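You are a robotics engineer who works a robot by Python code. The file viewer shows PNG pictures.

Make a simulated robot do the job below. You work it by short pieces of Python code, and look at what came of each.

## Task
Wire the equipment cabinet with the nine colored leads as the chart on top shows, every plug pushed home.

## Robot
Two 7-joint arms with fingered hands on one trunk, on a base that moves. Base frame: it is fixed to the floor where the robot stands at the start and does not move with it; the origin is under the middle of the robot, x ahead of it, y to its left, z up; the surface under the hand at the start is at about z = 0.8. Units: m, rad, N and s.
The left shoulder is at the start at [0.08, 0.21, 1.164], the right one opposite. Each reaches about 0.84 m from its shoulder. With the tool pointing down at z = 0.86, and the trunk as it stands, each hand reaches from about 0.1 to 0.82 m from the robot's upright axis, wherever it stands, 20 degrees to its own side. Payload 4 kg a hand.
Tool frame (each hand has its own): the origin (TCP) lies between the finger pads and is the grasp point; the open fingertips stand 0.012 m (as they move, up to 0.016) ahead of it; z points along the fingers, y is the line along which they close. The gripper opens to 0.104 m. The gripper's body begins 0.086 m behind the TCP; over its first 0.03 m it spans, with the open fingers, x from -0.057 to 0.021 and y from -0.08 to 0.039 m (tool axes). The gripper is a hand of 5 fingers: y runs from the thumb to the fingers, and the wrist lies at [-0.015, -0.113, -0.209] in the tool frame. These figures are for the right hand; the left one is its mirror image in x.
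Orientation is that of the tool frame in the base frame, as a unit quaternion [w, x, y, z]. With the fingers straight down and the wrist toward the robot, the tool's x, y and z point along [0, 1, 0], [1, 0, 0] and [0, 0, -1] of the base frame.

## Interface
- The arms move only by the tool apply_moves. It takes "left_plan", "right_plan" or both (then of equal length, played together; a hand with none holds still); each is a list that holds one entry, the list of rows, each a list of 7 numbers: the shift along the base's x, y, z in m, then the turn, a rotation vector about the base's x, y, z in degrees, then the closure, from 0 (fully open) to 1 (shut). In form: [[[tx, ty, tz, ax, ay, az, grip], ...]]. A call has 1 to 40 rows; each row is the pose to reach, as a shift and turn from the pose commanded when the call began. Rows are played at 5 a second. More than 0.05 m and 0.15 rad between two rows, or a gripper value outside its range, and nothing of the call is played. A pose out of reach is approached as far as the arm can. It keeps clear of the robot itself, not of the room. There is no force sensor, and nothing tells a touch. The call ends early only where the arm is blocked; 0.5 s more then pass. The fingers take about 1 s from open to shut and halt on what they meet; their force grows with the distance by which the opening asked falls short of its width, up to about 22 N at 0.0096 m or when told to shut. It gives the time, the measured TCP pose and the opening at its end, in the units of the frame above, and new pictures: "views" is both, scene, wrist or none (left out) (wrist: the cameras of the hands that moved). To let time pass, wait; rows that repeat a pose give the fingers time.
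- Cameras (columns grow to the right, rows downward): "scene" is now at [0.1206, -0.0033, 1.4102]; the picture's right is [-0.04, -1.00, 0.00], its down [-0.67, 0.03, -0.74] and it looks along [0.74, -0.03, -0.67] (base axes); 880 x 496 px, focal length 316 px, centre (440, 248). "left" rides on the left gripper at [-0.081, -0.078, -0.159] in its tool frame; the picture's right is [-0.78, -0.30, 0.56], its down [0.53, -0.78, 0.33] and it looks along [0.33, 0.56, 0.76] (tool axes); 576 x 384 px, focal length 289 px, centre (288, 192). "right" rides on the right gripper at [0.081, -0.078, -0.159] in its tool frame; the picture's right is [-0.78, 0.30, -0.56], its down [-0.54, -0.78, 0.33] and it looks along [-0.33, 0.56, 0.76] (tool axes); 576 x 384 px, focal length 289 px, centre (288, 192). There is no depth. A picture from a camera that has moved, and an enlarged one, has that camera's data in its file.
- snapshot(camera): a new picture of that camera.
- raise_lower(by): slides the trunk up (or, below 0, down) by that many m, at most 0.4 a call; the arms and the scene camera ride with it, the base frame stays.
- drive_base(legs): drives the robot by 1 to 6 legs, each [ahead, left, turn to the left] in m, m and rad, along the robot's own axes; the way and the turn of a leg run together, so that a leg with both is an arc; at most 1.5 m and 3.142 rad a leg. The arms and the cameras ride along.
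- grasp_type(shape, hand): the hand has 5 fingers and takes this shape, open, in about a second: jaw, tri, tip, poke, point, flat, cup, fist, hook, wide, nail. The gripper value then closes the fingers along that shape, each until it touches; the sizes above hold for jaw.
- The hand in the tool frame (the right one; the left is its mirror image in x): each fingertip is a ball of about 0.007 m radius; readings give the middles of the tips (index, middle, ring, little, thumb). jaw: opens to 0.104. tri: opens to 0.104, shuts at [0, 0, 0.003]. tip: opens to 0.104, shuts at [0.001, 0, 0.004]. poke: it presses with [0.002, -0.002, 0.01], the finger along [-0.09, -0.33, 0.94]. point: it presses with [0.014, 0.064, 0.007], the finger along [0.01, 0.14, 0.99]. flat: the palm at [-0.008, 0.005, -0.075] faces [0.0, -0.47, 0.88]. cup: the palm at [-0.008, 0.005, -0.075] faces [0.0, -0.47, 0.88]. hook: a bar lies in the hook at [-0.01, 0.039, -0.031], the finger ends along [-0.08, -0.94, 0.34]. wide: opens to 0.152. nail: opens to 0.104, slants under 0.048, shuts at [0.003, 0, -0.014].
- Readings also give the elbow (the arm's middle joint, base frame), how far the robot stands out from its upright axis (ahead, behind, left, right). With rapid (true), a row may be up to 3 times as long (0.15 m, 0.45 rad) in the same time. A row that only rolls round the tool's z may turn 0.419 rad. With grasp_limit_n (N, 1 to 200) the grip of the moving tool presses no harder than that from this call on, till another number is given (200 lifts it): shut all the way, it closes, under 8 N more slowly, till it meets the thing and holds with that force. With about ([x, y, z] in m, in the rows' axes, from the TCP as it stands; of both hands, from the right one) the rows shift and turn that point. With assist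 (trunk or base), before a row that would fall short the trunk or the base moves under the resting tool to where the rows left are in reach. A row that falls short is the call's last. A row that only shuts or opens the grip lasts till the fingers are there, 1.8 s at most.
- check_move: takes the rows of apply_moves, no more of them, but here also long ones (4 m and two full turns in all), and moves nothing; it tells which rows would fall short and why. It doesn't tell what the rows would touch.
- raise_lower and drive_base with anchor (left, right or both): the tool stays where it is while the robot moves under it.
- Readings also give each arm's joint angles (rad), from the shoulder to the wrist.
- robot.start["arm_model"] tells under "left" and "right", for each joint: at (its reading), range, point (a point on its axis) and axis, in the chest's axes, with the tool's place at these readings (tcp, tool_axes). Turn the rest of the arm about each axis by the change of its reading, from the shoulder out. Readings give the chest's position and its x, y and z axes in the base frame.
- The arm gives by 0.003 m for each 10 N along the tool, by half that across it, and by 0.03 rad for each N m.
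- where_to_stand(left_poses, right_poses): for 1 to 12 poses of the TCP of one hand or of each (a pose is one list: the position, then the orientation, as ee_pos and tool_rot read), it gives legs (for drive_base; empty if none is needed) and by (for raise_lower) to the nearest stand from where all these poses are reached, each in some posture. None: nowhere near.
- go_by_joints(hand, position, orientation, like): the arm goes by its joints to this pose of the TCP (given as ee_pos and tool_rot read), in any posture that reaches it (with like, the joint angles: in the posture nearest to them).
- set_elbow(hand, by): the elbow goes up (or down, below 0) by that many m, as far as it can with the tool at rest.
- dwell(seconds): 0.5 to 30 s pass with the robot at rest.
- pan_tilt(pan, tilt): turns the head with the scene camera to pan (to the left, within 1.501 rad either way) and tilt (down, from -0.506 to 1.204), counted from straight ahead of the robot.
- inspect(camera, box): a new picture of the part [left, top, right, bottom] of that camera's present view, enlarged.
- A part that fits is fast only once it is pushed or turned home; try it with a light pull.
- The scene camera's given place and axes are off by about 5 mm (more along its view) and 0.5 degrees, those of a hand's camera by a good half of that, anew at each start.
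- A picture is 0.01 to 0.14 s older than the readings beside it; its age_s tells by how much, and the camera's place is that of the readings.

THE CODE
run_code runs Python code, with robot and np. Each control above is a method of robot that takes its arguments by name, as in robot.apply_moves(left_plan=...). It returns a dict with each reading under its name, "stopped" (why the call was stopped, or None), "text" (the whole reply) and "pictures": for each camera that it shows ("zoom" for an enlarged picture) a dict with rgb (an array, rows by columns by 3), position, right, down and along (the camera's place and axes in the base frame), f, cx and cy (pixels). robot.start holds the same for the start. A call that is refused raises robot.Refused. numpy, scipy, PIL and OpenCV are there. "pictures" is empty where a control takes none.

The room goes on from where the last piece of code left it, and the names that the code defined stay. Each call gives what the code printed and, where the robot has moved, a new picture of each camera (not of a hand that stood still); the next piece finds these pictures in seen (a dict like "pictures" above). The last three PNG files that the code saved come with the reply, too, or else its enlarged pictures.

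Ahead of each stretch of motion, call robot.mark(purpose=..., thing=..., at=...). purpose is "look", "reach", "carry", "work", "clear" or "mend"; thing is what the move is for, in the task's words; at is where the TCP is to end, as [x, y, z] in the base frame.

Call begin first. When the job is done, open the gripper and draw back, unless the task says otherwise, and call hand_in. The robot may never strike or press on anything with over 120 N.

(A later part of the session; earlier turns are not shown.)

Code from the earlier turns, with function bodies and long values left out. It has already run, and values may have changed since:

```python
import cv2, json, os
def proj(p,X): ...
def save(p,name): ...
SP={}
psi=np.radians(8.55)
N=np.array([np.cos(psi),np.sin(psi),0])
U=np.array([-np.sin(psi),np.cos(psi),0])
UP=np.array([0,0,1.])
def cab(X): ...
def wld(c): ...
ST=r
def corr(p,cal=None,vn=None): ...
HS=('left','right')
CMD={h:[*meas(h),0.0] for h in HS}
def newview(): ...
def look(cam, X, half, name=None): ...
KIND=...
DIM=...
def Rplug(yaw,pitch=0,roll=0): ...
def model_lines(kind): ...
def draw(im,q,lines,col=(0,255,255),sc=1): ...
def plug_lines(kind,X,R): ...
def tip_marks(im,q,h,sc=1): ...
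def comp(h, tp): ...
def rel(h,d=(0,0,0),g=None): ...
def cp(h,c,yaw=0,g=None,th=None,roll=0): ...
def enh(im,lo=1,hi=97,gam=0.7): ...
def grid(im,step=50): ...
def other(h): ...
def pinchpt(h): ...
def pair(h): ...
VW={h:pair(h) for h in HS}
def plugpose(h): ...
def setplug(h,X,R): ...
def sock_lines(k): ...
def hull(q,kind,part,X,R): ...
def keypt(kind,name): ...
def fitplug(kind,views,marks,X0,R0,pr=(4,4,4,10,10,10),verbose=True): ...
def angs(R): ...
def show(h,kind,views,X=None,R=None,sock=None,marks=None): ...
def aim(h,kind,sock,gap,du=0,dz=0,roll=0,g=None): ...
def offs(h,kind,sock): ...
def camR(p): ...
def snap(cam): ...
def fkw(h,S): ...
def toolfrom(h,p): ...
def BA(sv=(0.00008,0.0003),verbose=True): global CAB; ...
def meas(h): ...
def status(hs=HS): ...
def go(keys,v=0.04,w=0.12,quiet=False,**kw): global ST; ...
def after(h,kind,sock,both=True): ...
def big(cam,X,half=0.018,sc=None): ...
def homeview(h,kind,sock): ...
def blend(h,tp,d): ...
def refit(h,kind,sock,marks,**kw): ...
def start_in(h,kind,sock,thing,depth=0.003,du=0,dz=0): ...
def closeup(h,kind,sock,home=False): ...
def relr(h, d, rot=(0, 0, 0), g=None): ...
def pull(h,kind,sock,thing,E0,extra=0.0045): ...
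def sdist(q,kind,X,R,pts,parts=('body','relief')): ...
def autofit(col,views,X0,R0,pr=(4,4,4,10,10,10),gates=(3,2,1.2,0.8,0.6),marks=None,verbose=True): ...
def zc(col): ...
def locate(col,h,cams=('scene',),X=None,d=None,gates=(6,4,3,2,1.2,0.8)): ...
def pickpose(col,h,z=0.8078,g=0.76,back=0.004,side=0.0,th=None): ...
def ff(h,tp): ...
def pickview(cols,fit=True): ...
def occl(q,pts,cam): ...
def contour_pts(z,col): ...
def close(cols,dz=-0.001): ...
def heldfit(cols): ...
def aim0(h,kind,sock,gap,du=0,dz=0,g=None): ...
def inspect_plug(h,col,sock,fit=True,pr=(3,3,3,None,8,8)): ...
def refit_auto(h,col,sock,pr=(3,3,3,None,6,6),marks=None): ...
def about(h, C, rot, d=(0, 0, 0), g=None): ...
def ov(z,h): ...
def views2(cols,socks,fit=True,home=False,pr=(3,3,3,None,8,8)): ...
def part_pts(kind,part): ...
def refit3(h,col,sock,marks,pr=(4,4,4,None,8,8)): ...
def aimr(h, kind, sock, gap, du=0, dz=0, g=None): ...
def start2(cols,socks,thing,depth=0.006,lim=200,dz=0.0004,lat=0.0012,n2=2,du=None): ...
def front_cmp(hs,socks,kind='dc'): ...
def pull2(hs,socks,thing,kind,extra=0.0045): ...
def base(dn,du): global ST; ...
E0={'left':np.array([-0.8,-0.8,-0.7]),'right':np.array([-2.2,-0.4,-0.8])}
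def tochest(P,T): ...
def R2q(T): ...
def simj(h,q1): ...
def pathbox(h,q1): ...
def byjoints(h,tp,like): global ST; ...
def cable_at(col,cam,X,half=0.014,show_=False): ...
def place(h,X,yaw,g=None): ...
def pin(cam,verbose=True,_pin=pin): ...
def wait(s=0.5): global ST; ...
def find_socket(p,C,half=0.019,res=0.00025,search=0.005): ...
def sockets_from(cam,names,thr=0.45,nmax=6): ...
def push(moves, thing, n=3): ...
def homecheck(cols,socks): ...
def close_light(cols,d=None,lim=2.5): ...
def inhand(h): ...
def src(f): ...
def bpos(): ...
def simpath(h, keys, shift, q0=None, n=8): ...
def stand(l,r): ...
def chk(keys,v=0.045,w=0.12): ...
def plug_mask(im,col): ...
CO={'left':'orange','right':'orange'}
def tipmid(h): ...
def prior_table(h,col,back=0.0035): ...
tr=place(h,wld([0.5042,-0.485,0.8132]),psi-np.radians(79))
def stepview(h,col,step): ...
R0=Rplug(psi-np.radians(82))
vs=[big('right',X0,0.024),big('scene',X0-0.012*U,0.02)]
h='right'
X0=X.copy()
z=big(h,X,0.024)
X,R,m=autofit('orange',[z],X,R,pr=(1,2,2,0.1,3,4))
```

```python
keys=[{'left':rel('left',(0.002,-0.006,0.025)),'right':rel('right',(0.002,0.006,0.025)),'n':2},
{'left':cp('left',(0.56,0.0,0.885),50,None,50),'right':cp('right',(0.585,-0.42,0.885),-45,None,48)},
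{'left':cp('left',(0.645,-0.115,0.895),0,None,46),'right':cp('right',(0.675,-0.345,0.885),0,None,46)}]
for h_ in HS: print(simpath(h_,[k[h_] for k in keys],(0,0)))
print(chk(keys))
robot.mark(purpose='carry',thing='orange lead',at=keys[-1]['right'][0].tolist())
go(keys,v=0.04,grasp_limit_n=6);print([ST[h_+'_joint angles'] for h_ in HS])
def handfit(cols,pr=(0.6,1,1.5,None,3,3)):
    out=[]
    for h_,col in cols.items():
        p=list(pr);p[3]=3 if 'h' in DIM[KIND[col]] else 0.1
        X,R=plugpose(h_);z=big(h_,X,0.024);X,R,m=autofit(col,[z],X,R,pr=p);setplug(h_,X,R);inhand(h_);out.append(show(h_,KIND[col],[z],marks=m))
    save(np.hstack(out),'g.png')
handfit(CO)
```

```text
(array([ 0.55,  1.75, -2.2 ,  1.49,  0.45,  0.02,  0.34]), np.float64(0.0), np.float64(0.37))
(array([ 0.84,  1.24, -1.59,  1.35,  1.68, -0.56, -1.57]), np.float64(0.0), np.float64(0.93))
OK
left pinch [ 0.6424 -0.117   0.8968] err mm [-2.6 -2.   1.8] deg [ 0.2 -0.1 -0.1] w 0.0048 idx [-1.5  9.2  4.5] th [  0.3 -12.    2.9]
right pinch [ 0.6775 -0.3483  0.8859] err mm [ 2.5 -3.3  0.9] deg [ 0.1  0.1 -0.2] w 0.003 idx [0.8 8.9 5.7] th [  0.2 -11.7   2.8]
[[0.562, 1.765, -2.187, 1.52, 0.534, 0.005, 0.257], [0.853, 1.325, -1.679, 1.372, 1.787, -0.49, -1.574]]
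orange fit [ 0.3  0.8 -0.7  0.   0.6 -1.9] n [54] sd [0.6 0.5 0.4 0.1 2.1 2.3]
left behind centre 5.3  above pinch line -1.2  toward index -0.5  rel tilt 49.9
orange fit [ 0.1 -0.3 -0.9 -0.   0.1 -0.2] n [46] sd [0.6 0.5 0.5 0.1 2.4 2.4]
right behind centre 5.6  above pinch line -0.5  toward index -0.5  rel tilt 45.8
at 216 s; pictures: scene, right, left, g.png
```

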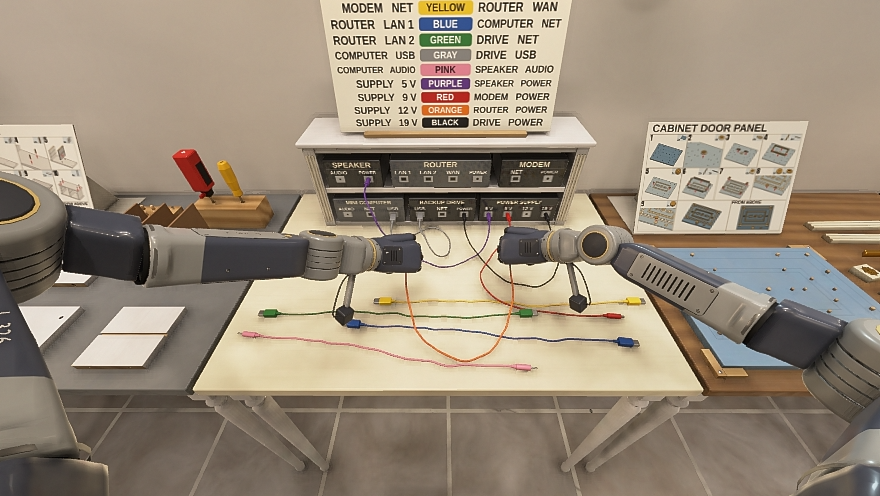

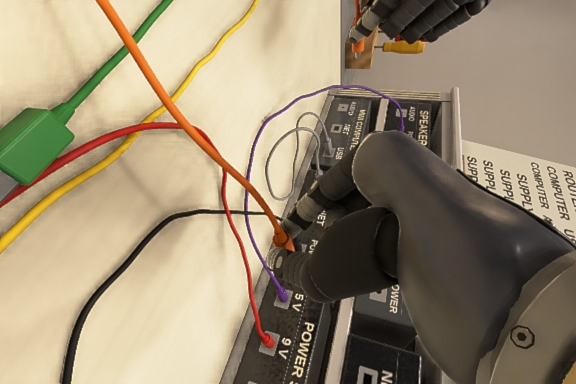

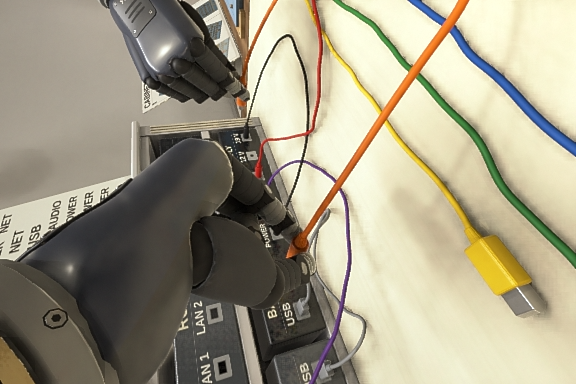

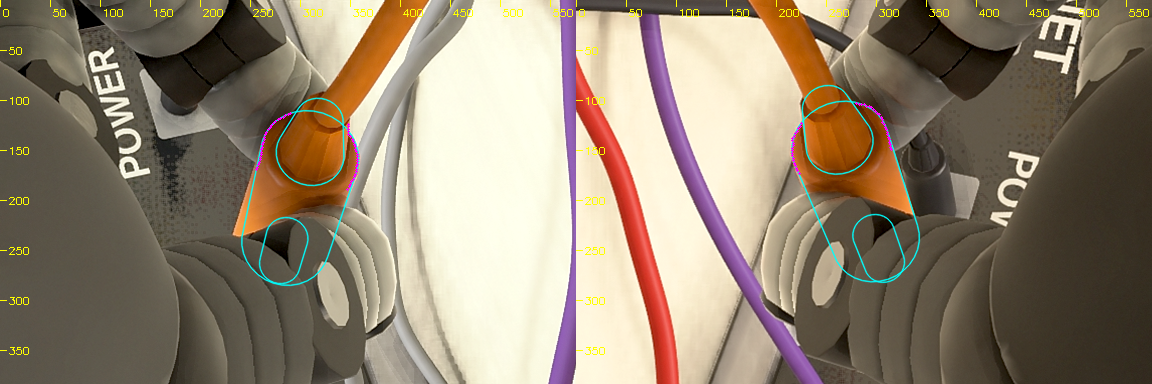

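```python
robot.mark(purpose='carry',thing='orange lead',at=SP['v12'].tolist())
b=bpos();base(0.172-b[0],-0.285-b[1])
for c in HS: pin(c,False)
status();handfit(CO,pr=(0.6,1,1.5,None,5,3))
E0['right']=np.array([1.0,-1.5,0.5])
tr=aimr('right','dc','v12',0.006);vl=cp('left',(0.805,-0.21,0.878),0,None,45)
print(cab(tr[0]),chk([{'right':blend('right',tr,(-0.012,0,0.008))},{'right':tr,'left':vl}]))
```

```text
base [ 0.1757 -0.2868  0.    ] 0.85
left pinch [ 0.7919 -0.2078  0.8958] err mm [-1.8 -2.8  1.2] deg [0.1 0.  0.1] w 0.0035 idx [-0.8  9.9  4.5] th [  0.3 -12.    2.9]
right pinch [ 0.8236 -0.4406  0.8851] err mm [ 3.4 -5.  -0.7] deg [-0.   0.2 -0.3] w 0.003 idx [0.8 8.9 5.7] th [  0.9 -12.    3. ]
orange fit [ 0.  -0.5 -0.2  0.  -0.8  0.7] n [58] sd [0.6 0.5 0.4 0.1 2.1 2.4]
left behind centre 5.3  above pinch line -1.5  toward index 0.1  rel tilt 49.2
orange fit [-0.  -0.1 -0.7 -0.   1.2 -0.8] n [46] sd [0.6 0.5 0.6 0.1 3.  2.5]
right behind centre 5.6  above pinch line -1.1  toward index -0.5  rel tilt 47.1
[ 0.8479 -0.4364  0.8455] OK
at 218 s; pictures: scene, right, left, g.png
```

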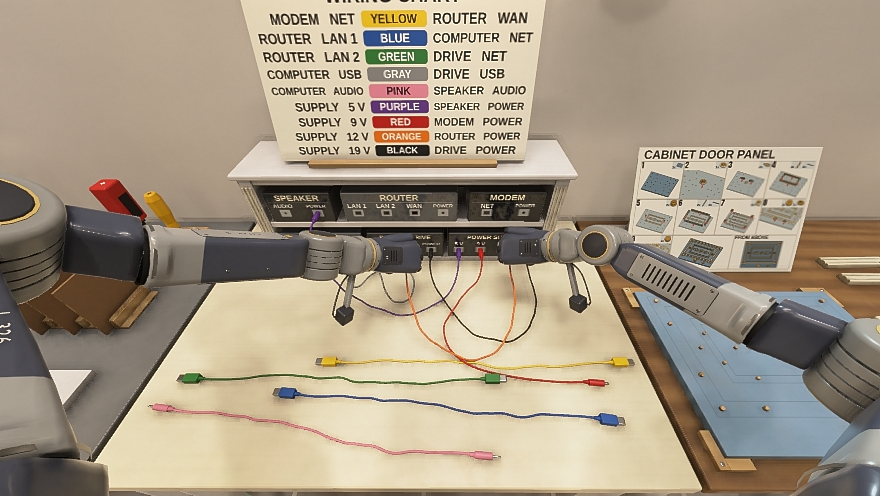

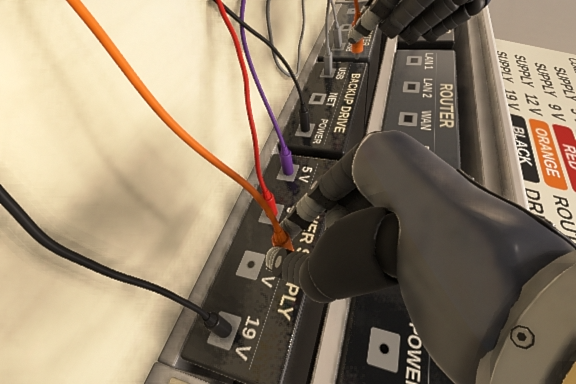

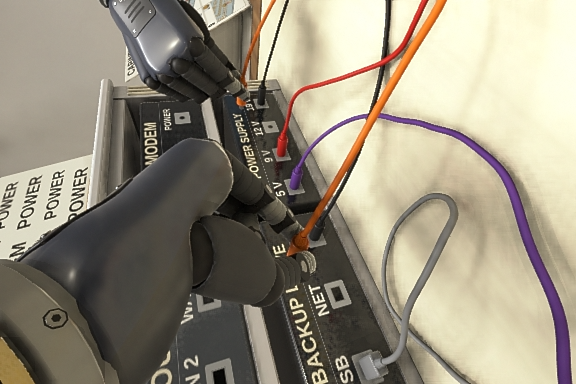

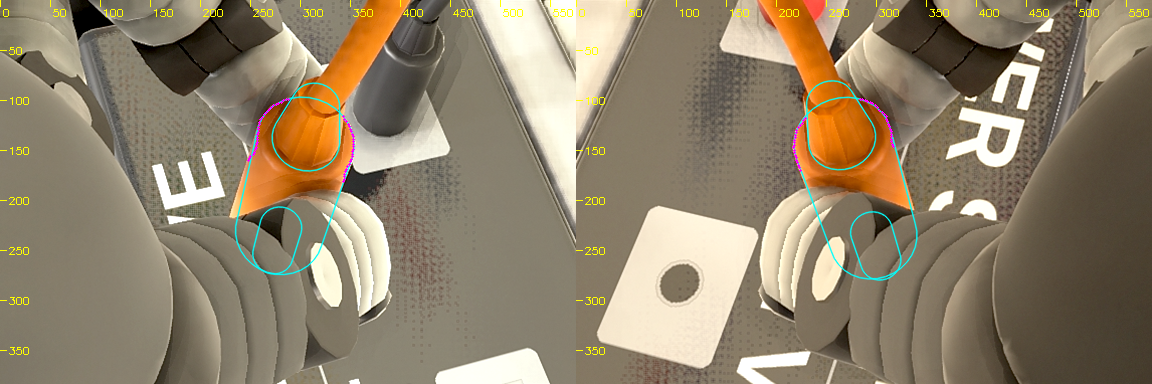

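```python
def cross(cols,pr=(2,2,2,None,10,5),gates=(4,3,2,1.2,0.8,0.6)):
    rows=[]
    for h_,col in cols.items():
        p=list(pr);p[3]=5 if 'h' in DIM[KIND[col]] else 0.1
        X,R=plugpose(h_);VW[h_]=[big(h_,X,0.022),big(other(h_),X+0.003*R[:,0],0.028)]
        X,R,m=autofit(col,VW[h_],X,R,pr=p,gates=gates);setplug(h_,X,R);print(angs(R));inhand(h_);rows.append(show(h_,KIND[col],VW[h_],marks=m))
    save(np.vstack(rows),'g.png')
cross(CO)
```

```text
orange fit [ 1.8 -0.   0.2  0.  -4.3  4.2] n [67, 116] sd [0.2 0.3 0.1 0.1 0.3 1.6]
[2.6 1.1 0.3]
left behind centre 7.0  above pinch line -1.7  toward index 0.7  rel tilt 44.9
orange fit [ 1.3  0.1  0.2 -0.  -2.8 -2.5] n [53, 92] sd [0.2 0.2 0.1 0.1 0.3 1.1]
[-1.5  1.6  0.2]
right behind centre 6.8  above pinch line -1.2  toward index -0.1  rel tilt 44.2
at 218 s; pictures: g.png
```

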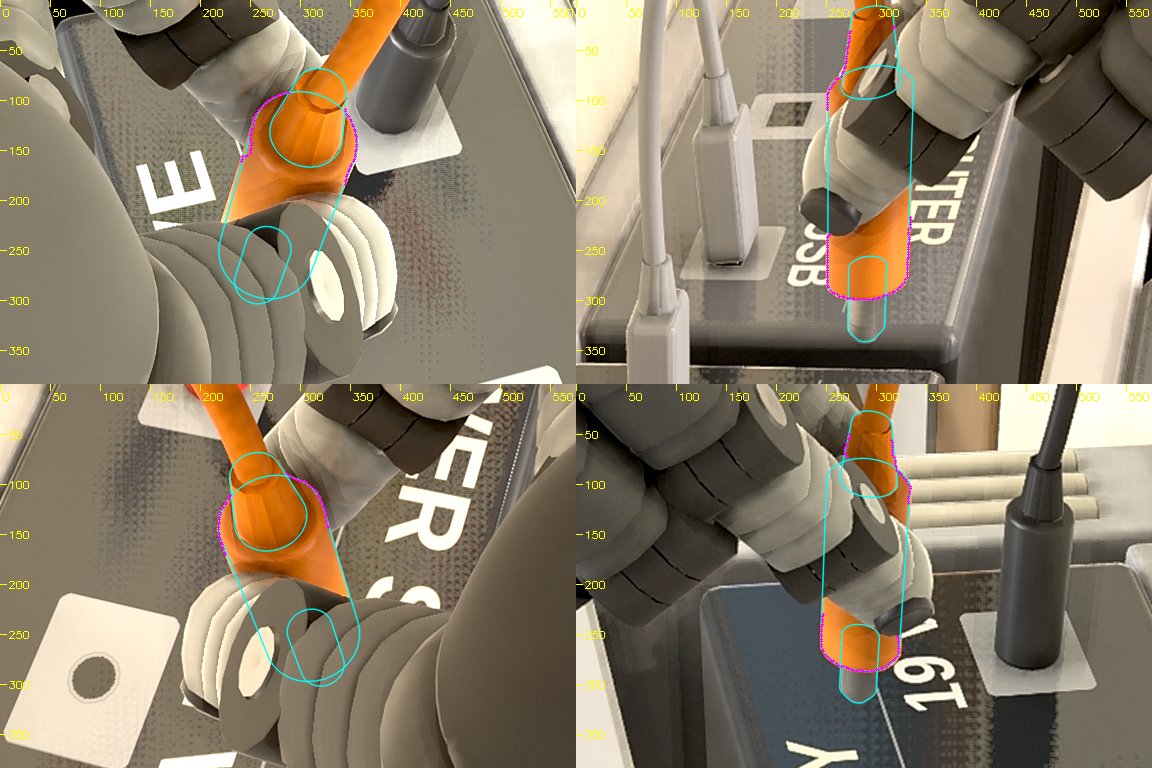

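```python
SK={'left':'rt_pow','right':'v12'}
for h_ in HS: E0[h_]=cab(meas(h_)[0]-CMD[h_][0])*1e3
print(E0)
E0['right']=np.array([2.5,-3.5,0.0])
tr=aimr('right','dc','v12',0.006,dz=0.0004);tl=aimr('left','dc','rt_pow',0.006,dz=0.0004)
def camsee(h,tp,pts):
    Pm,Tm=meas(h);im=robot.snapshot(camera=h)['pictures'][h];q=corr(im);rgb=im['rgb'].copy()
    for X in pts:
        Y=Pm+Tm@(tp[1].T@(X-tp[0]-wld(E0[h]*1e-3)));p=proj(q,Y);cv2.circle(rgb,(int(p[0]),int(p[1])),3,(255,0,0),-1)
    return rgb
pts=lambda s:[SP[s]-k*0.012*N for k in range(4)]
save(np.hstack([camsee('left',tl,pts('v12')),camsee('right',tr,pts('rt_pow'))]),'g.png')
keys=[{'left':blend('left',tl,(-0.028,0.015,-0.008)),'right':blend('right',tr,(-0.014,0,0.008))},{'left':blend('left',tl,(-0.008,0,0)),'right':blend('right',tr,(-0.004,0,0.001))},{'left':tl,'right':tr}]
print(chk(keys))
for h_ in HS: print(simpath(h_,[k[h_] for k in keys],(0,0)))
```

```text
{'left': array([-1.7591, -2.8339,  1.21  ]), 'right': array([ 3.4033, -5.003 , -0.7336])}
Traceback (most recent call last):
  File "code145", line 13, in <module>
    save(np.hstack([camsee('left',tl,pts('v12')),camsee('right',tr,pts('rt_pow'))]),'g.png')
                    ~~~~~~^^^^^^^^^^^^^^^^^^^^^^
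  File "code145", line 8, in camsee
    Pm,Tm=meas(h);im=robot.snapshot(camera=h)['pictures'][h];q=corr(im);rgb=im['rgb'].copy()
                                                               ~~~~^^^^
  File "code14", line 5, in corr
    cal=CAL[p['cam']] if cal is None else cal
            ~^^^^^^^
KeyError: 'cam'
at 218 s; pictures: none, as the robot has not moved
```

```python
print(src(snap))
def camsee(h,tp,pts):
    Pm,Tm=meas(h);im=snap(h);q=corr(im);rgb=im['rgb'].copy()
    for X in pts:
        Y=Pm+Tm@(tp[1].T@(X-tp[0]-wld(E0[h]*1e-3)));p=proj(q,Y);cv2.circle(rgb,(int(p[0]),int(p[1])),3,(255,0,0),-1)
    return rgb
pts=lambda s:[SP[s]-k*0.012*N for k in range(4)]
save(np.hstack([camsee('left',tl,pts('v12')),camsee('right',tr,pts('rt_pow'))]),'g.png')
keys=[{'left':blend('left',tl,(-0.028,0.015,-0.008)),'right':blend('right',tr,(-0.014,0,0.008))},{'left':blend('left',tl,(-0.008,0,0)),'right':blend('right',tr,(-0.004,0,0.001))},{'left':tl,'right':tr}]
print(chk(keys))
for h_ in HS: print(simpath(h_,[k[h_] for k in keys],(0,0)))
```

```text
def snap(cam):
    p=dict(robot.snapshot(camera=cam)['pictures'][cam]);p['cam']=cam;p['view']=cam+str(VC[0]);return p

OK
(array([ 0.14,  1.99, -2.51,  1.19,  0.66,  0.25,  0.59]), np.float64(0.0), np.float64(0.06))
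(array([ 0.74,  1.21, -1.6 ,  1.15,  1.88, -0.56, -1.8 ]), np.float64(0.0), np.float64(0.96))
at 218 s; pictures: scene, g.png
```

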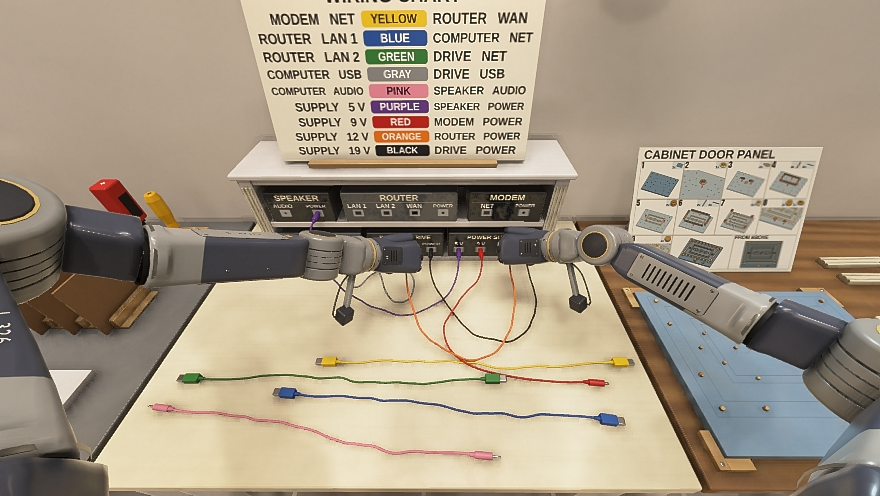

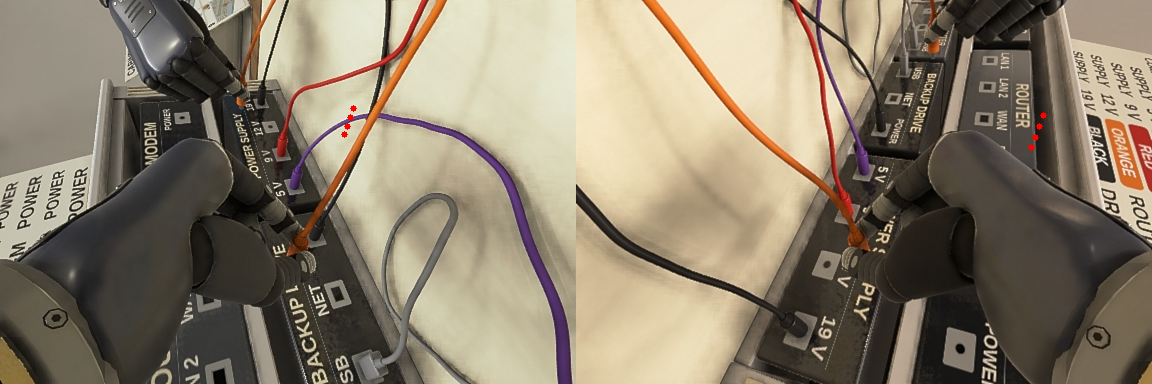

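```python
robot.mark(purpose='carry',thing='orange lead',at=tl[0].tolist())
go(keys,v=0.035,quiet=True);print([ST[h_+'_joint angles'] for h_ in HS])
views2(CO,SK)
for h_ in HS: inhand(h_)
```

```text
[[0.337, 1.766, -1.997, 1.213, -0.956, 0.297, 1.801], [0.744, 1.213, -1.597, 1.147, 1.878, -0.572, -1.798]]
left pinch [ 0.8508 -0.2885  0.9616] err mm [-0.6 -3.7  1.5] deg [ 0.2  0.  -0.1] w 0.0061 idx [-0.9  9.4  4.6] th [  0.3 -12.    2.9]
orange fit [-0.5 -0.   1.1 -0.  -1.7 -1.2] n [69, 125] sd [0.2 0.2 0.1 0.1 0.4 1.3]
left end-socket mm [-5.4 -1.4  2.5] angles [-1.2  1.7  0.4]
in hand [ 6.5 -0.7 -0.6]
right pinch [ 0.8513 -0.4399  0.8443] err mm [ 4.  -5.  -0.2] deg [-0.   0.3 -0.2] w 0.0026 idx [0.8 8.9 5.7] th [ -0.3 -12.2   3.2]
orange fit [ 0.5  0.1  0.  -0.  -0.  -0.9] n [66, 69] sd [0.4 0.2 0.3 0.1 0.7 1.9]
right end-socket mm [-4.1 -2.   0.1] angles [-1.2 -0.2  0.1]
in hand [ 7.3 -0.1 -1.2]
clock 222.1
left behind centre 6.5  above pinch line -0.8  toward index 0.6  rel tilt 43.2
right behind centre 7.3  above pinch line -1.2  toward index 0.0  rel tilt 44.2
at 222 s; pictures: scene, right, left, g.png
```

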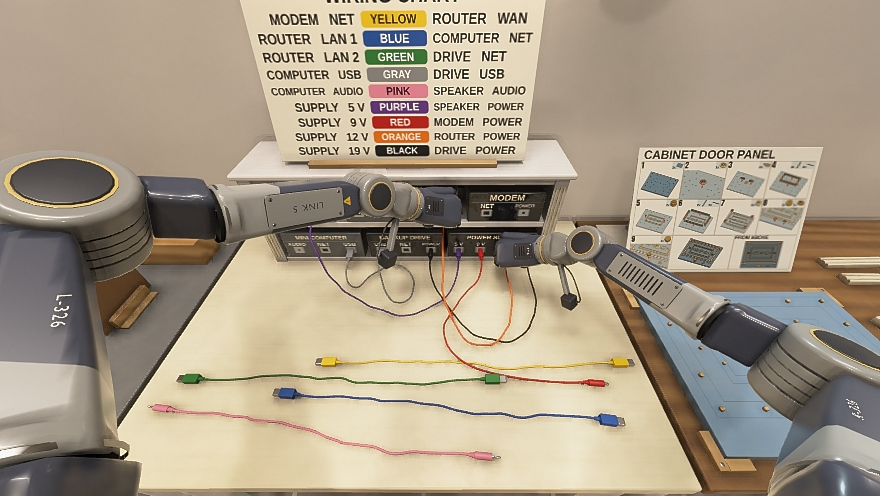

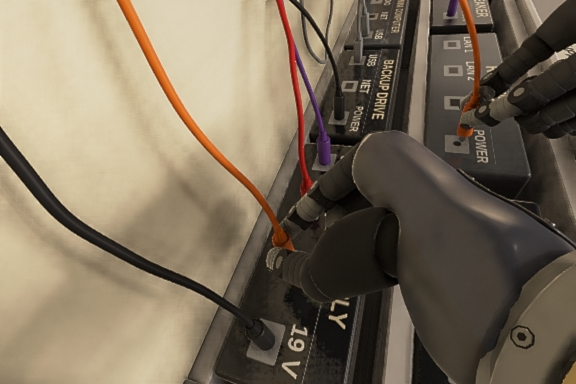

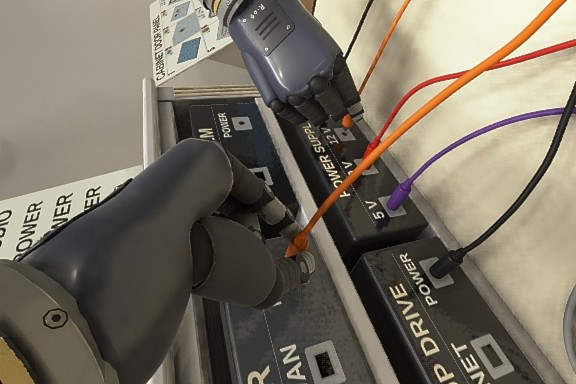

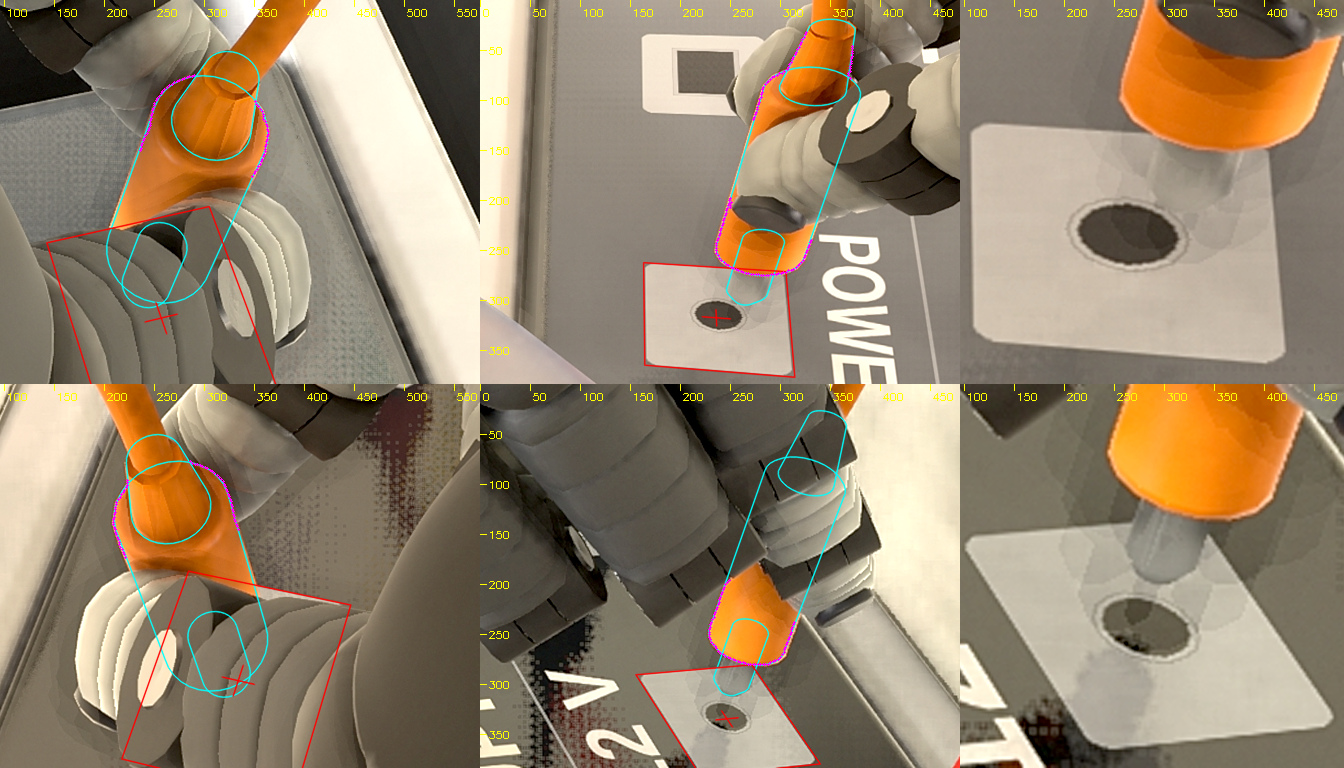

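```python
start2(CO,SK,'orange lead',depth=0.0055)
views2(CO,SK)
for h_ in HS: inhand(h_)
```

```text
left pinch [ 0.8587 -0.287   0.9603] err mm [-3.5 -4.2  1.5] deg [ 0.2 -0.1 -0.1] w 0.0043 idx [-1.   8.5  5.1] th [  0.5 -10.6   3.5]
orange fit [-0.6 -0.3 -0.2 -0.   0.2 -1.1] n [65, 121] sd [0.2 0.2 0.1 0.1 0.4 1.2]
left end-socket mm [ 1.9 -0.1  0.2] angles [-1.1 -0.   0.4]
in hand [ 5.8 -0.8 -1. ]
right pinch [ 0.8586 -0.4388  0.8444] err mm [ 1.7 -4.2 -0.3] deg [ 0.1  0.3 -0.1] w 0.0026 idx [2.2 6.9 3. ] th [  0.5 -10.2   2.3]
orange fit [-1.3 -1.   0.3 -0.   0.2  2.2] n [47, 69] sd [0.5 0.3 0.4 0.1 0.9 2.5]
right end-socket mm [ 1.9 -0.3  0.6] angles [ 2.4 -0.2  0.3]
in hand [ 5.9 -0.9 -0.9]
clock 223.6
left behind centre 5.9  above pinch line -1.0  toward index 0.7  rel tilt 43.4
right behind centre 5.9  above pinch line -0.8  toward index -1.1  rel tilt 44.4
at 224 s; pictures: scene, right, left, g.png
```

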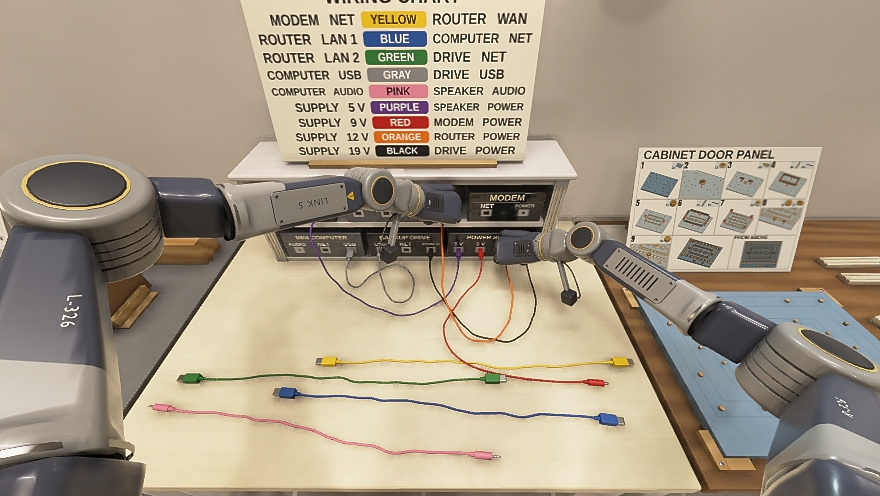

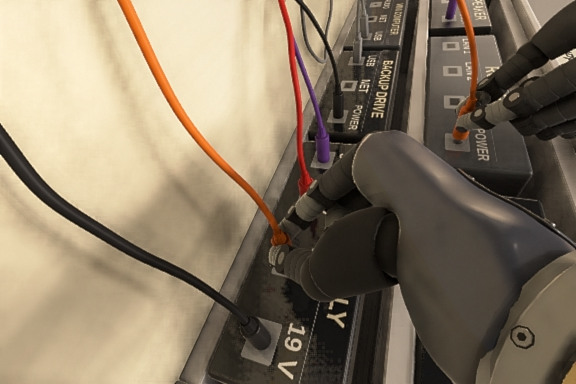

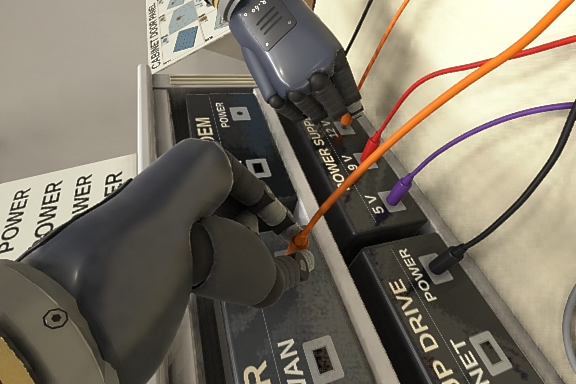

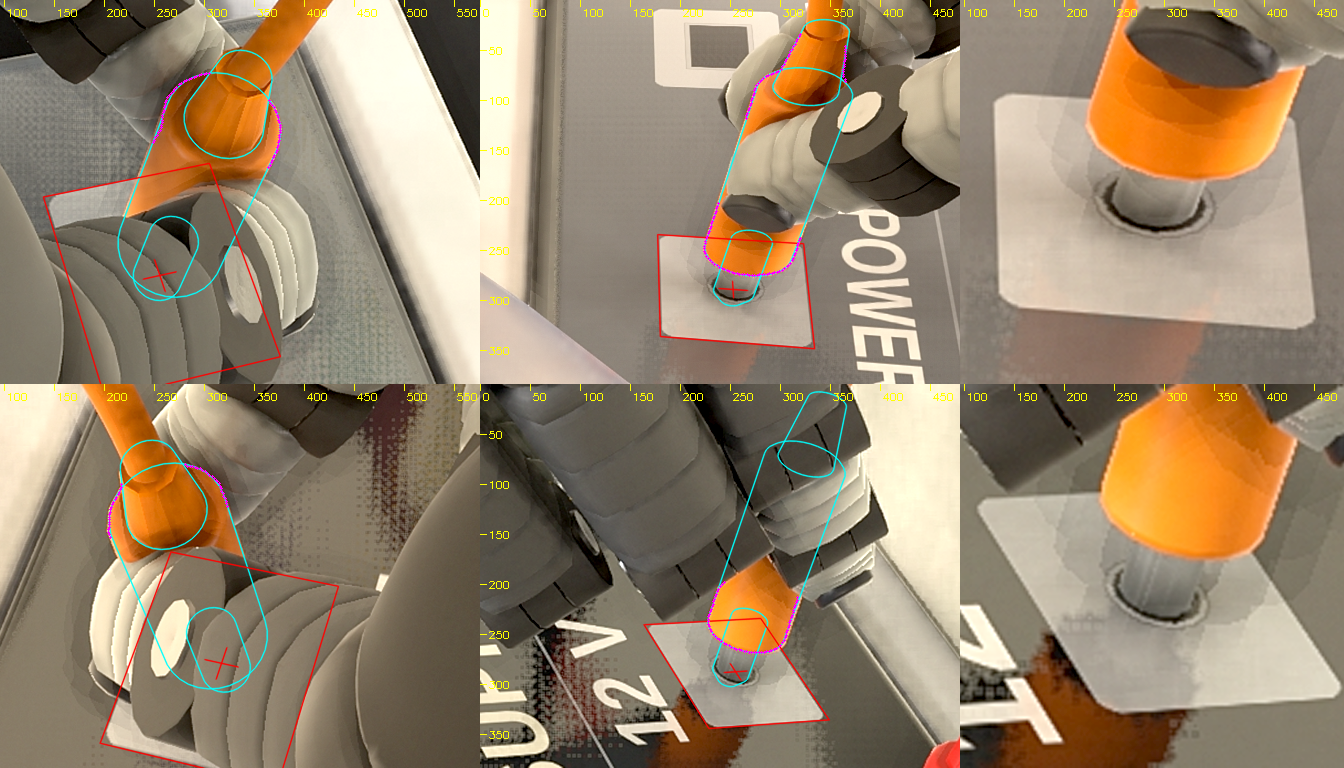

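```python
push({'left':((-0.0004,0),0.0128,0.003),'right':((0.0008,0),0.0128,-0.0026)},'orange lead')
for h_ in HS: setplug(h_,SP[SK[h_]]+0.0003*UP-0.0145*N,Rplug(psi))
homecheck(CO,SK)
for h_ in HS: inhand(h_)
```

```text
left pinch [ 0.8666 -0.2862  0.9602] err mm [-8.5 -6.   1.4] deg [ 0.1  0.2 -0.4] w 0.0035 idx [-1.1  8.2  4.2] th [ -0.7 -10.1   2.3]
right pinch [ 0.8667 -0.4386  0.8449] err mm [-3.  -2.2  0.2] deg [0.2 0.7 0.3] w 0.003 idx [2.2 6.9 3. ] th [ 1.7 -9.8  3. ]
orange fit [ 0.2  0.8 -0.5 -0.  -1.3 -2.3] n [62, 127] sd [0.2 0.2 0.1 0.1 0.4 1.2]
left end-socket mm [ 8.7 -0.1  0.3] angles [-2.3  1.3  0. ]
in hand [ 4.8 -1.2 -1.2]
orange fit [ 0.6 -0.9  0.1 -0.   0.3  1.8] n [47, 67] sd [0.3 0.2 0.3 0.1 0.7 1.9]
right end-socket mm [ 9.  -0.2  0.3] angles [ 1.8 -0.3  0. ]
in hand [ 5.  -0.7 -1.6]
left behind centre 4.8  above pinch line -1.3  toward index 1.0  rel tilt 41.8
right behind centre 5.0  above pinch line -1.6  toward index -0.9  rel tilt 44.0
at 225 s; pictures: scene, right, left, g.png
```

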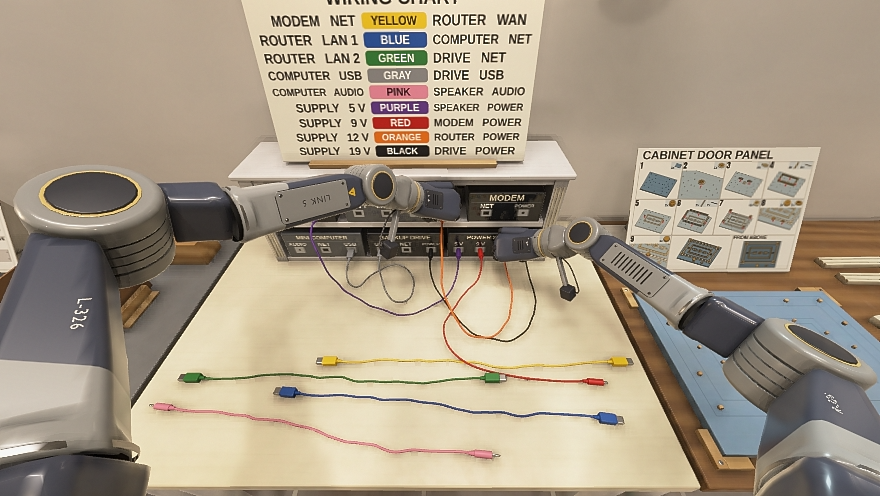

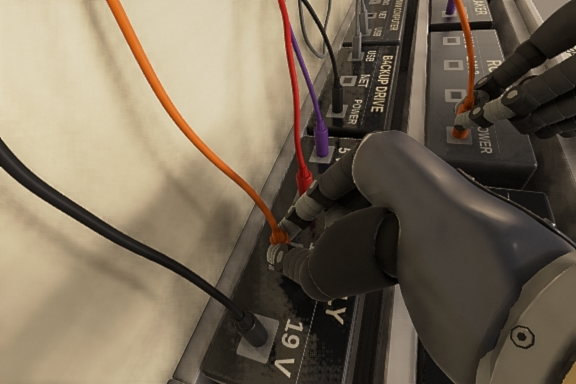

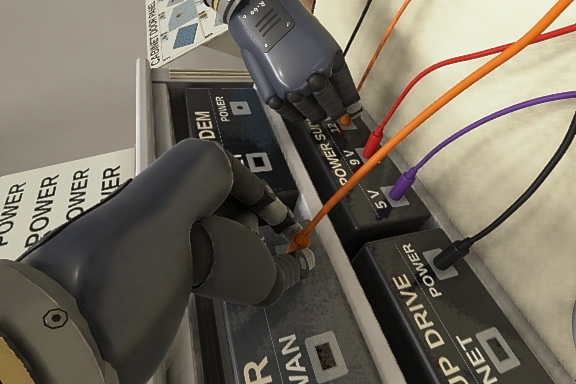

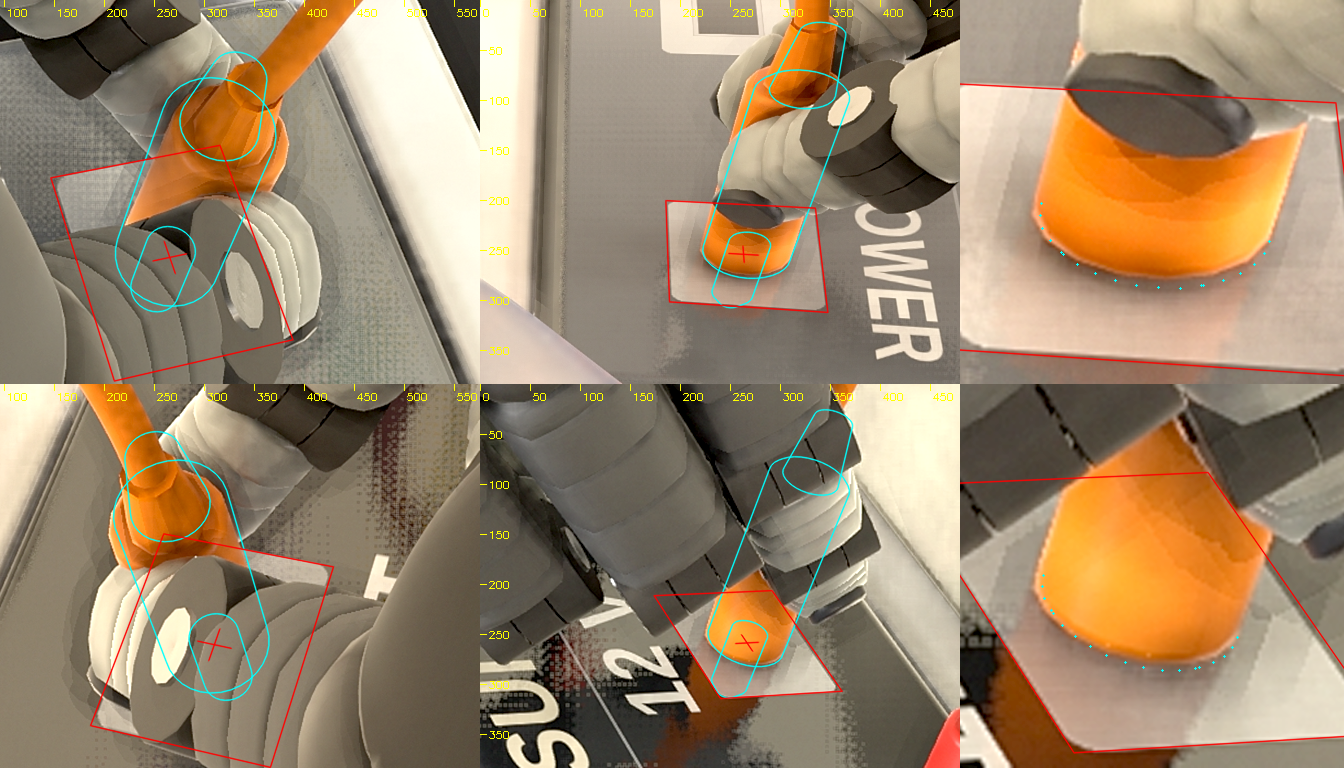

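```python
robot.mark(purpose='work',thing='orange lead',at=rel('left',(0.0025,0,0))[0].tolist())
go([{'left':rel('left',(0.0028,-0.0002,0.0002)),'right':rel('right',(0.0022,0.0002,0)),'n':1}],quiet=True)
for c in HS: pin(c,False)
status();save(front_cmp(HS,SK,'dc'),'a.png')
pull2(HS,SK,'orange lead','dc')
```

```text
left pinch [ 0.8673 -0.2868  0.961 ] err mm [-10.5  -6.4   2. ] deg [ 0.2  0.3 -0.5] w 0.0037 idx [-1.1  8.2  4.2] th [-2.3 -9.5  2.7]
right pinch [ 0.867  -0.4385  0.8449] err mm [-4.9 -2.3  0.2] deg [0.2 0.7 0.3] w 0.003 idx [2.2 6.9 3. ] th [ 1.7 -9.8  3. ]
left pinch [ 0.8651 -0.286   0.9606] err mm [ 1.7 -2.9  1.6] deg [ 0.1 -0.1 -0.1] w 0.0034 idx [-0.9  7.6  4.6] th [  0.4 -10.2   2.5]
right pinch [ 0.8646 -0.4386  0.8436] err mm [ 6.1 -5.1 -1.1] deg [ 0.1  0.2 -0.2] w 0.003 idx [0.6 6.3 4.2] th [  0.4 -10.3   1.3]
at 227 s; pictures: scene, a.png, g.png
```

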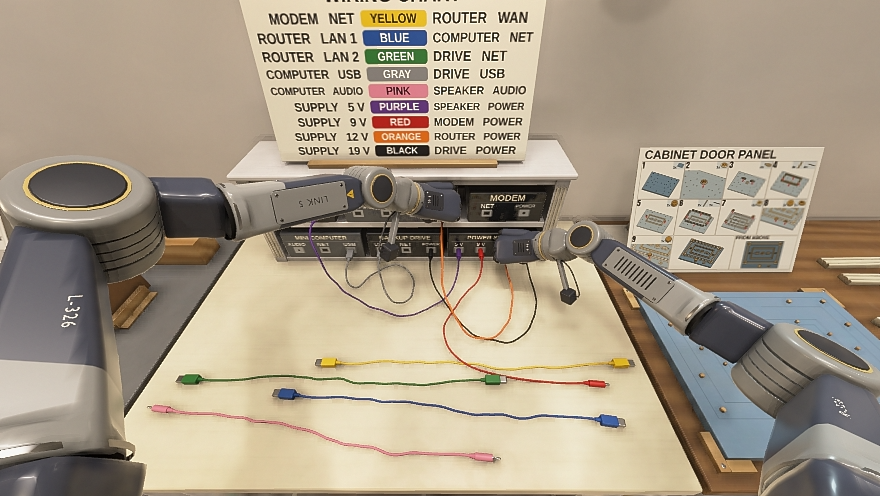

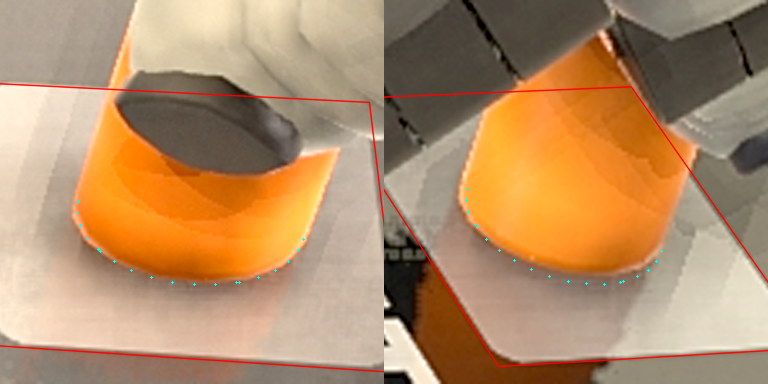

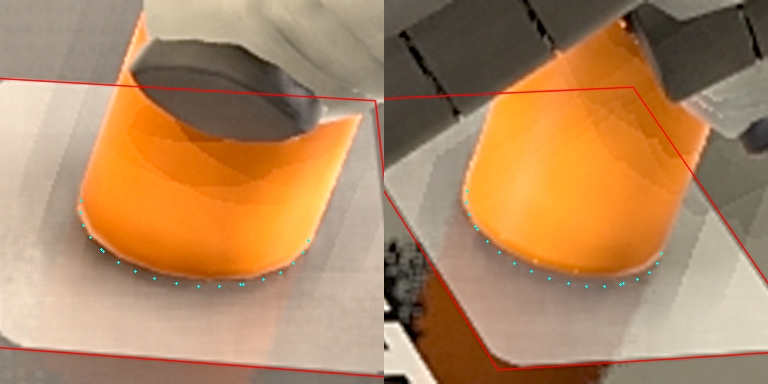

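```python
pin('scene');a=locate('red','right',('scene',),wld([0.558,-0.574,0.806]),psi-np.radians(88),gates=(10,6,4,3,2,1.2,0.8))
YC=[cable_at('yellow','scene',wld([0.595,u_,0]),half=0.01) for u_ in(-0.53,-0.55,-0.57)]
robot.mark(purpose='clear',thing='orange lead',at=rel('left',(-0.02,0,0.035))[0].tolist())
go([{h_:rel(h_,(0.0015,0,0),0.74) for h_ in HS}],quiet=True)
E0['right']=np.array([0,-1.5,0.5])
hr=ff('right',blend('right',pickpose('red','right',g=0.81),(0,0,0.03)));vl=cp('left',(0.812,-0.248,0.995),0,0.76,45)
keys=[{h_:rel(h_,(-0.02,0,0.035),0.74) for h_ in HS},{'left':vl,'right':cp('right',(0.72,-0.50,0.905),-35,0.78,48)},{'right':hr}];keys[0]['n']=2
print(chk(keys),simpath('right',[k['right'] for k in keys],(0,0)))
robot.mark(purpose='reach',thing='red lead',at=hr[0].tolist())
go(keys,v=0.045,quiet=True,grasp_limit_n=3);print([ST[h_+'_joint angles'] for h_ in HS]);pin('left');status()
b_=locate('red','right',('right',))
for u_ in(-0.53,-0.55,-0.57): cable_at('yellow','right',wld([0.595,u_,0]),half=0.01)
save(np.hstack([a,b_]),'g.png')
```

```text
pin scene99 5 [ 0.1 -0.   0.2 -0.1  0.5  0.4] rms 0.17
red right [ 0.5605 -0.5748  0.8058] yaw -94.6 [220]
yellow scene cord at [ 0.5952 -0.53    0.802 ] yaw 96.2
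yellow scene cord at [ 0.5976 -0.5497  0.802 ] yaw 97.3
yellow scene cord at [ 0.6    -0.5695  0.802 ] yaw 96.1
OK (array([ 1.24,  0.47, -1.97,  2.04, -0.63, -1.87,  0.35]), np.float64(0.0), np.float64(0.13))
[[0.522, 1.868, -1.909, 1.466, -1.279, 0.311, 2.168], [1.194, 0.546, -1.963, 2.049, -0.559, -1.904, 0.417]]
pin left101 6 [ 0.8  0.   2.2  0.   0.4 -0.6] rms 0.22
left pinch [ 0.81   -0.2518  0.997 ] err mm [-2.  -3.8  2. ] deg [ 0.1 -0.   0.2] w 0.0266 idx [-0.1 20.2  4.1] th [  0.  -19.6   2.7]
right pinch [ 0.5641 -0.573   0.8381] err mm [ 3.2 -3.7  0.8] deg [ 0.1 -0.3  0. ] w 0.0195 idx [ 1.4 18.2  4.7] th [  0.6 -17.8   3. ]
red right [ 0.5626 -0.576   0.8058] yaw -94.2 [130]
yellow right cord at [ 0.5969 -0.5298  0.802 ] yaw 97.2
yellow right cord at [ 0.5995 -0.5494  0.802 ] yaw 97.5
yellow right cord at [ 0.6021 -0.5691  0.802 ] yaw 97.1
at 233 s; pictures: scene, right, left, g.png
```

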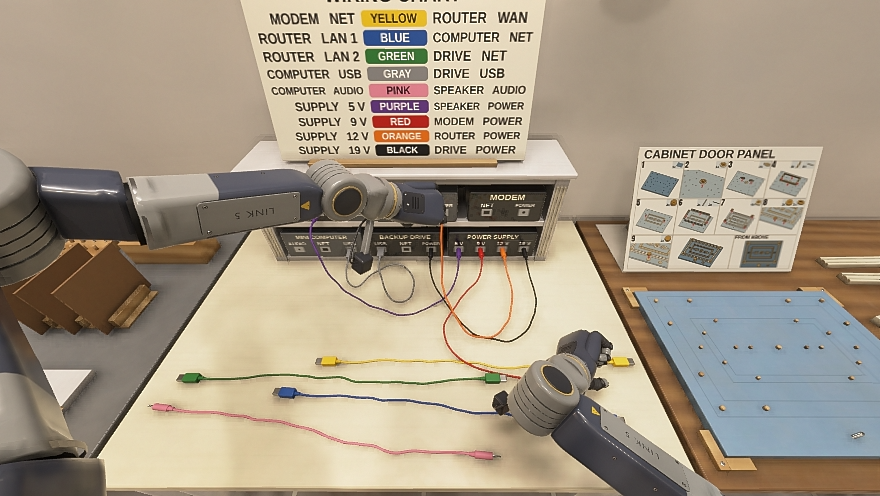

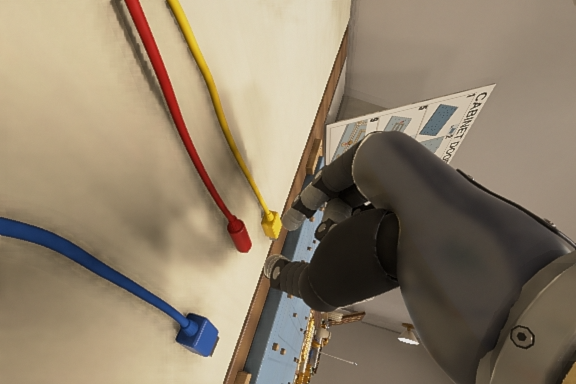

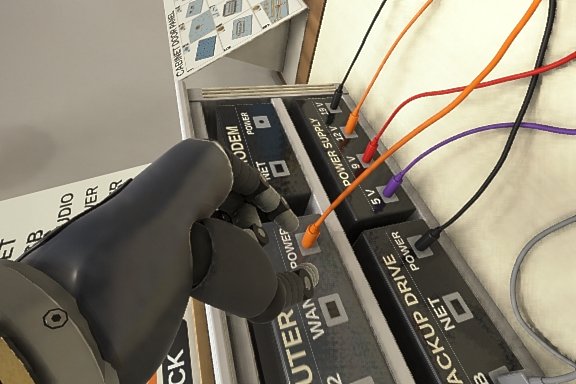

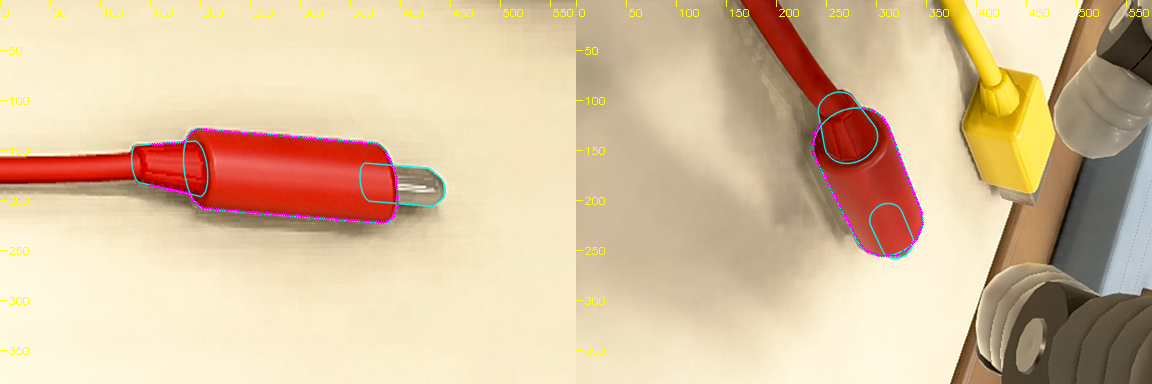

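```python
h='right';E0[h]=np.array([2.5,-3.0,0.8])
pr=ff(h,pickpose('red',h,z=0.8080,g=0.81,back=0.0042,side=0.0008))
robot.mark(purpose='reach',thing='red lead',at=pr[0].tolist())
go([{h:blend(h,pr,(0,0,0.010)),'n':2},{h:pr,'n':2}],quiet=True,grasp_limit_n=3);status([h])
a=locate('red',h,(h,));pickview({h:'red'})
```

```text
right pinch [ 0.563  -0.5732  0.8066] err mm [ 1.8 -4.3 -0.6] deg [ 0.2 -0.3 -0.3] w 0.0195 idx [ 0.1 18.4  3.9] th [  0.6 -17.8   3. ]
red right [ 0.56   -0.5724  0.8053] yaw -93.7 [70]
right pinch-plug (along, left, up) mm [0.5 3.1 1.3]
at 234 s; pictures: scene, right, g.png
```

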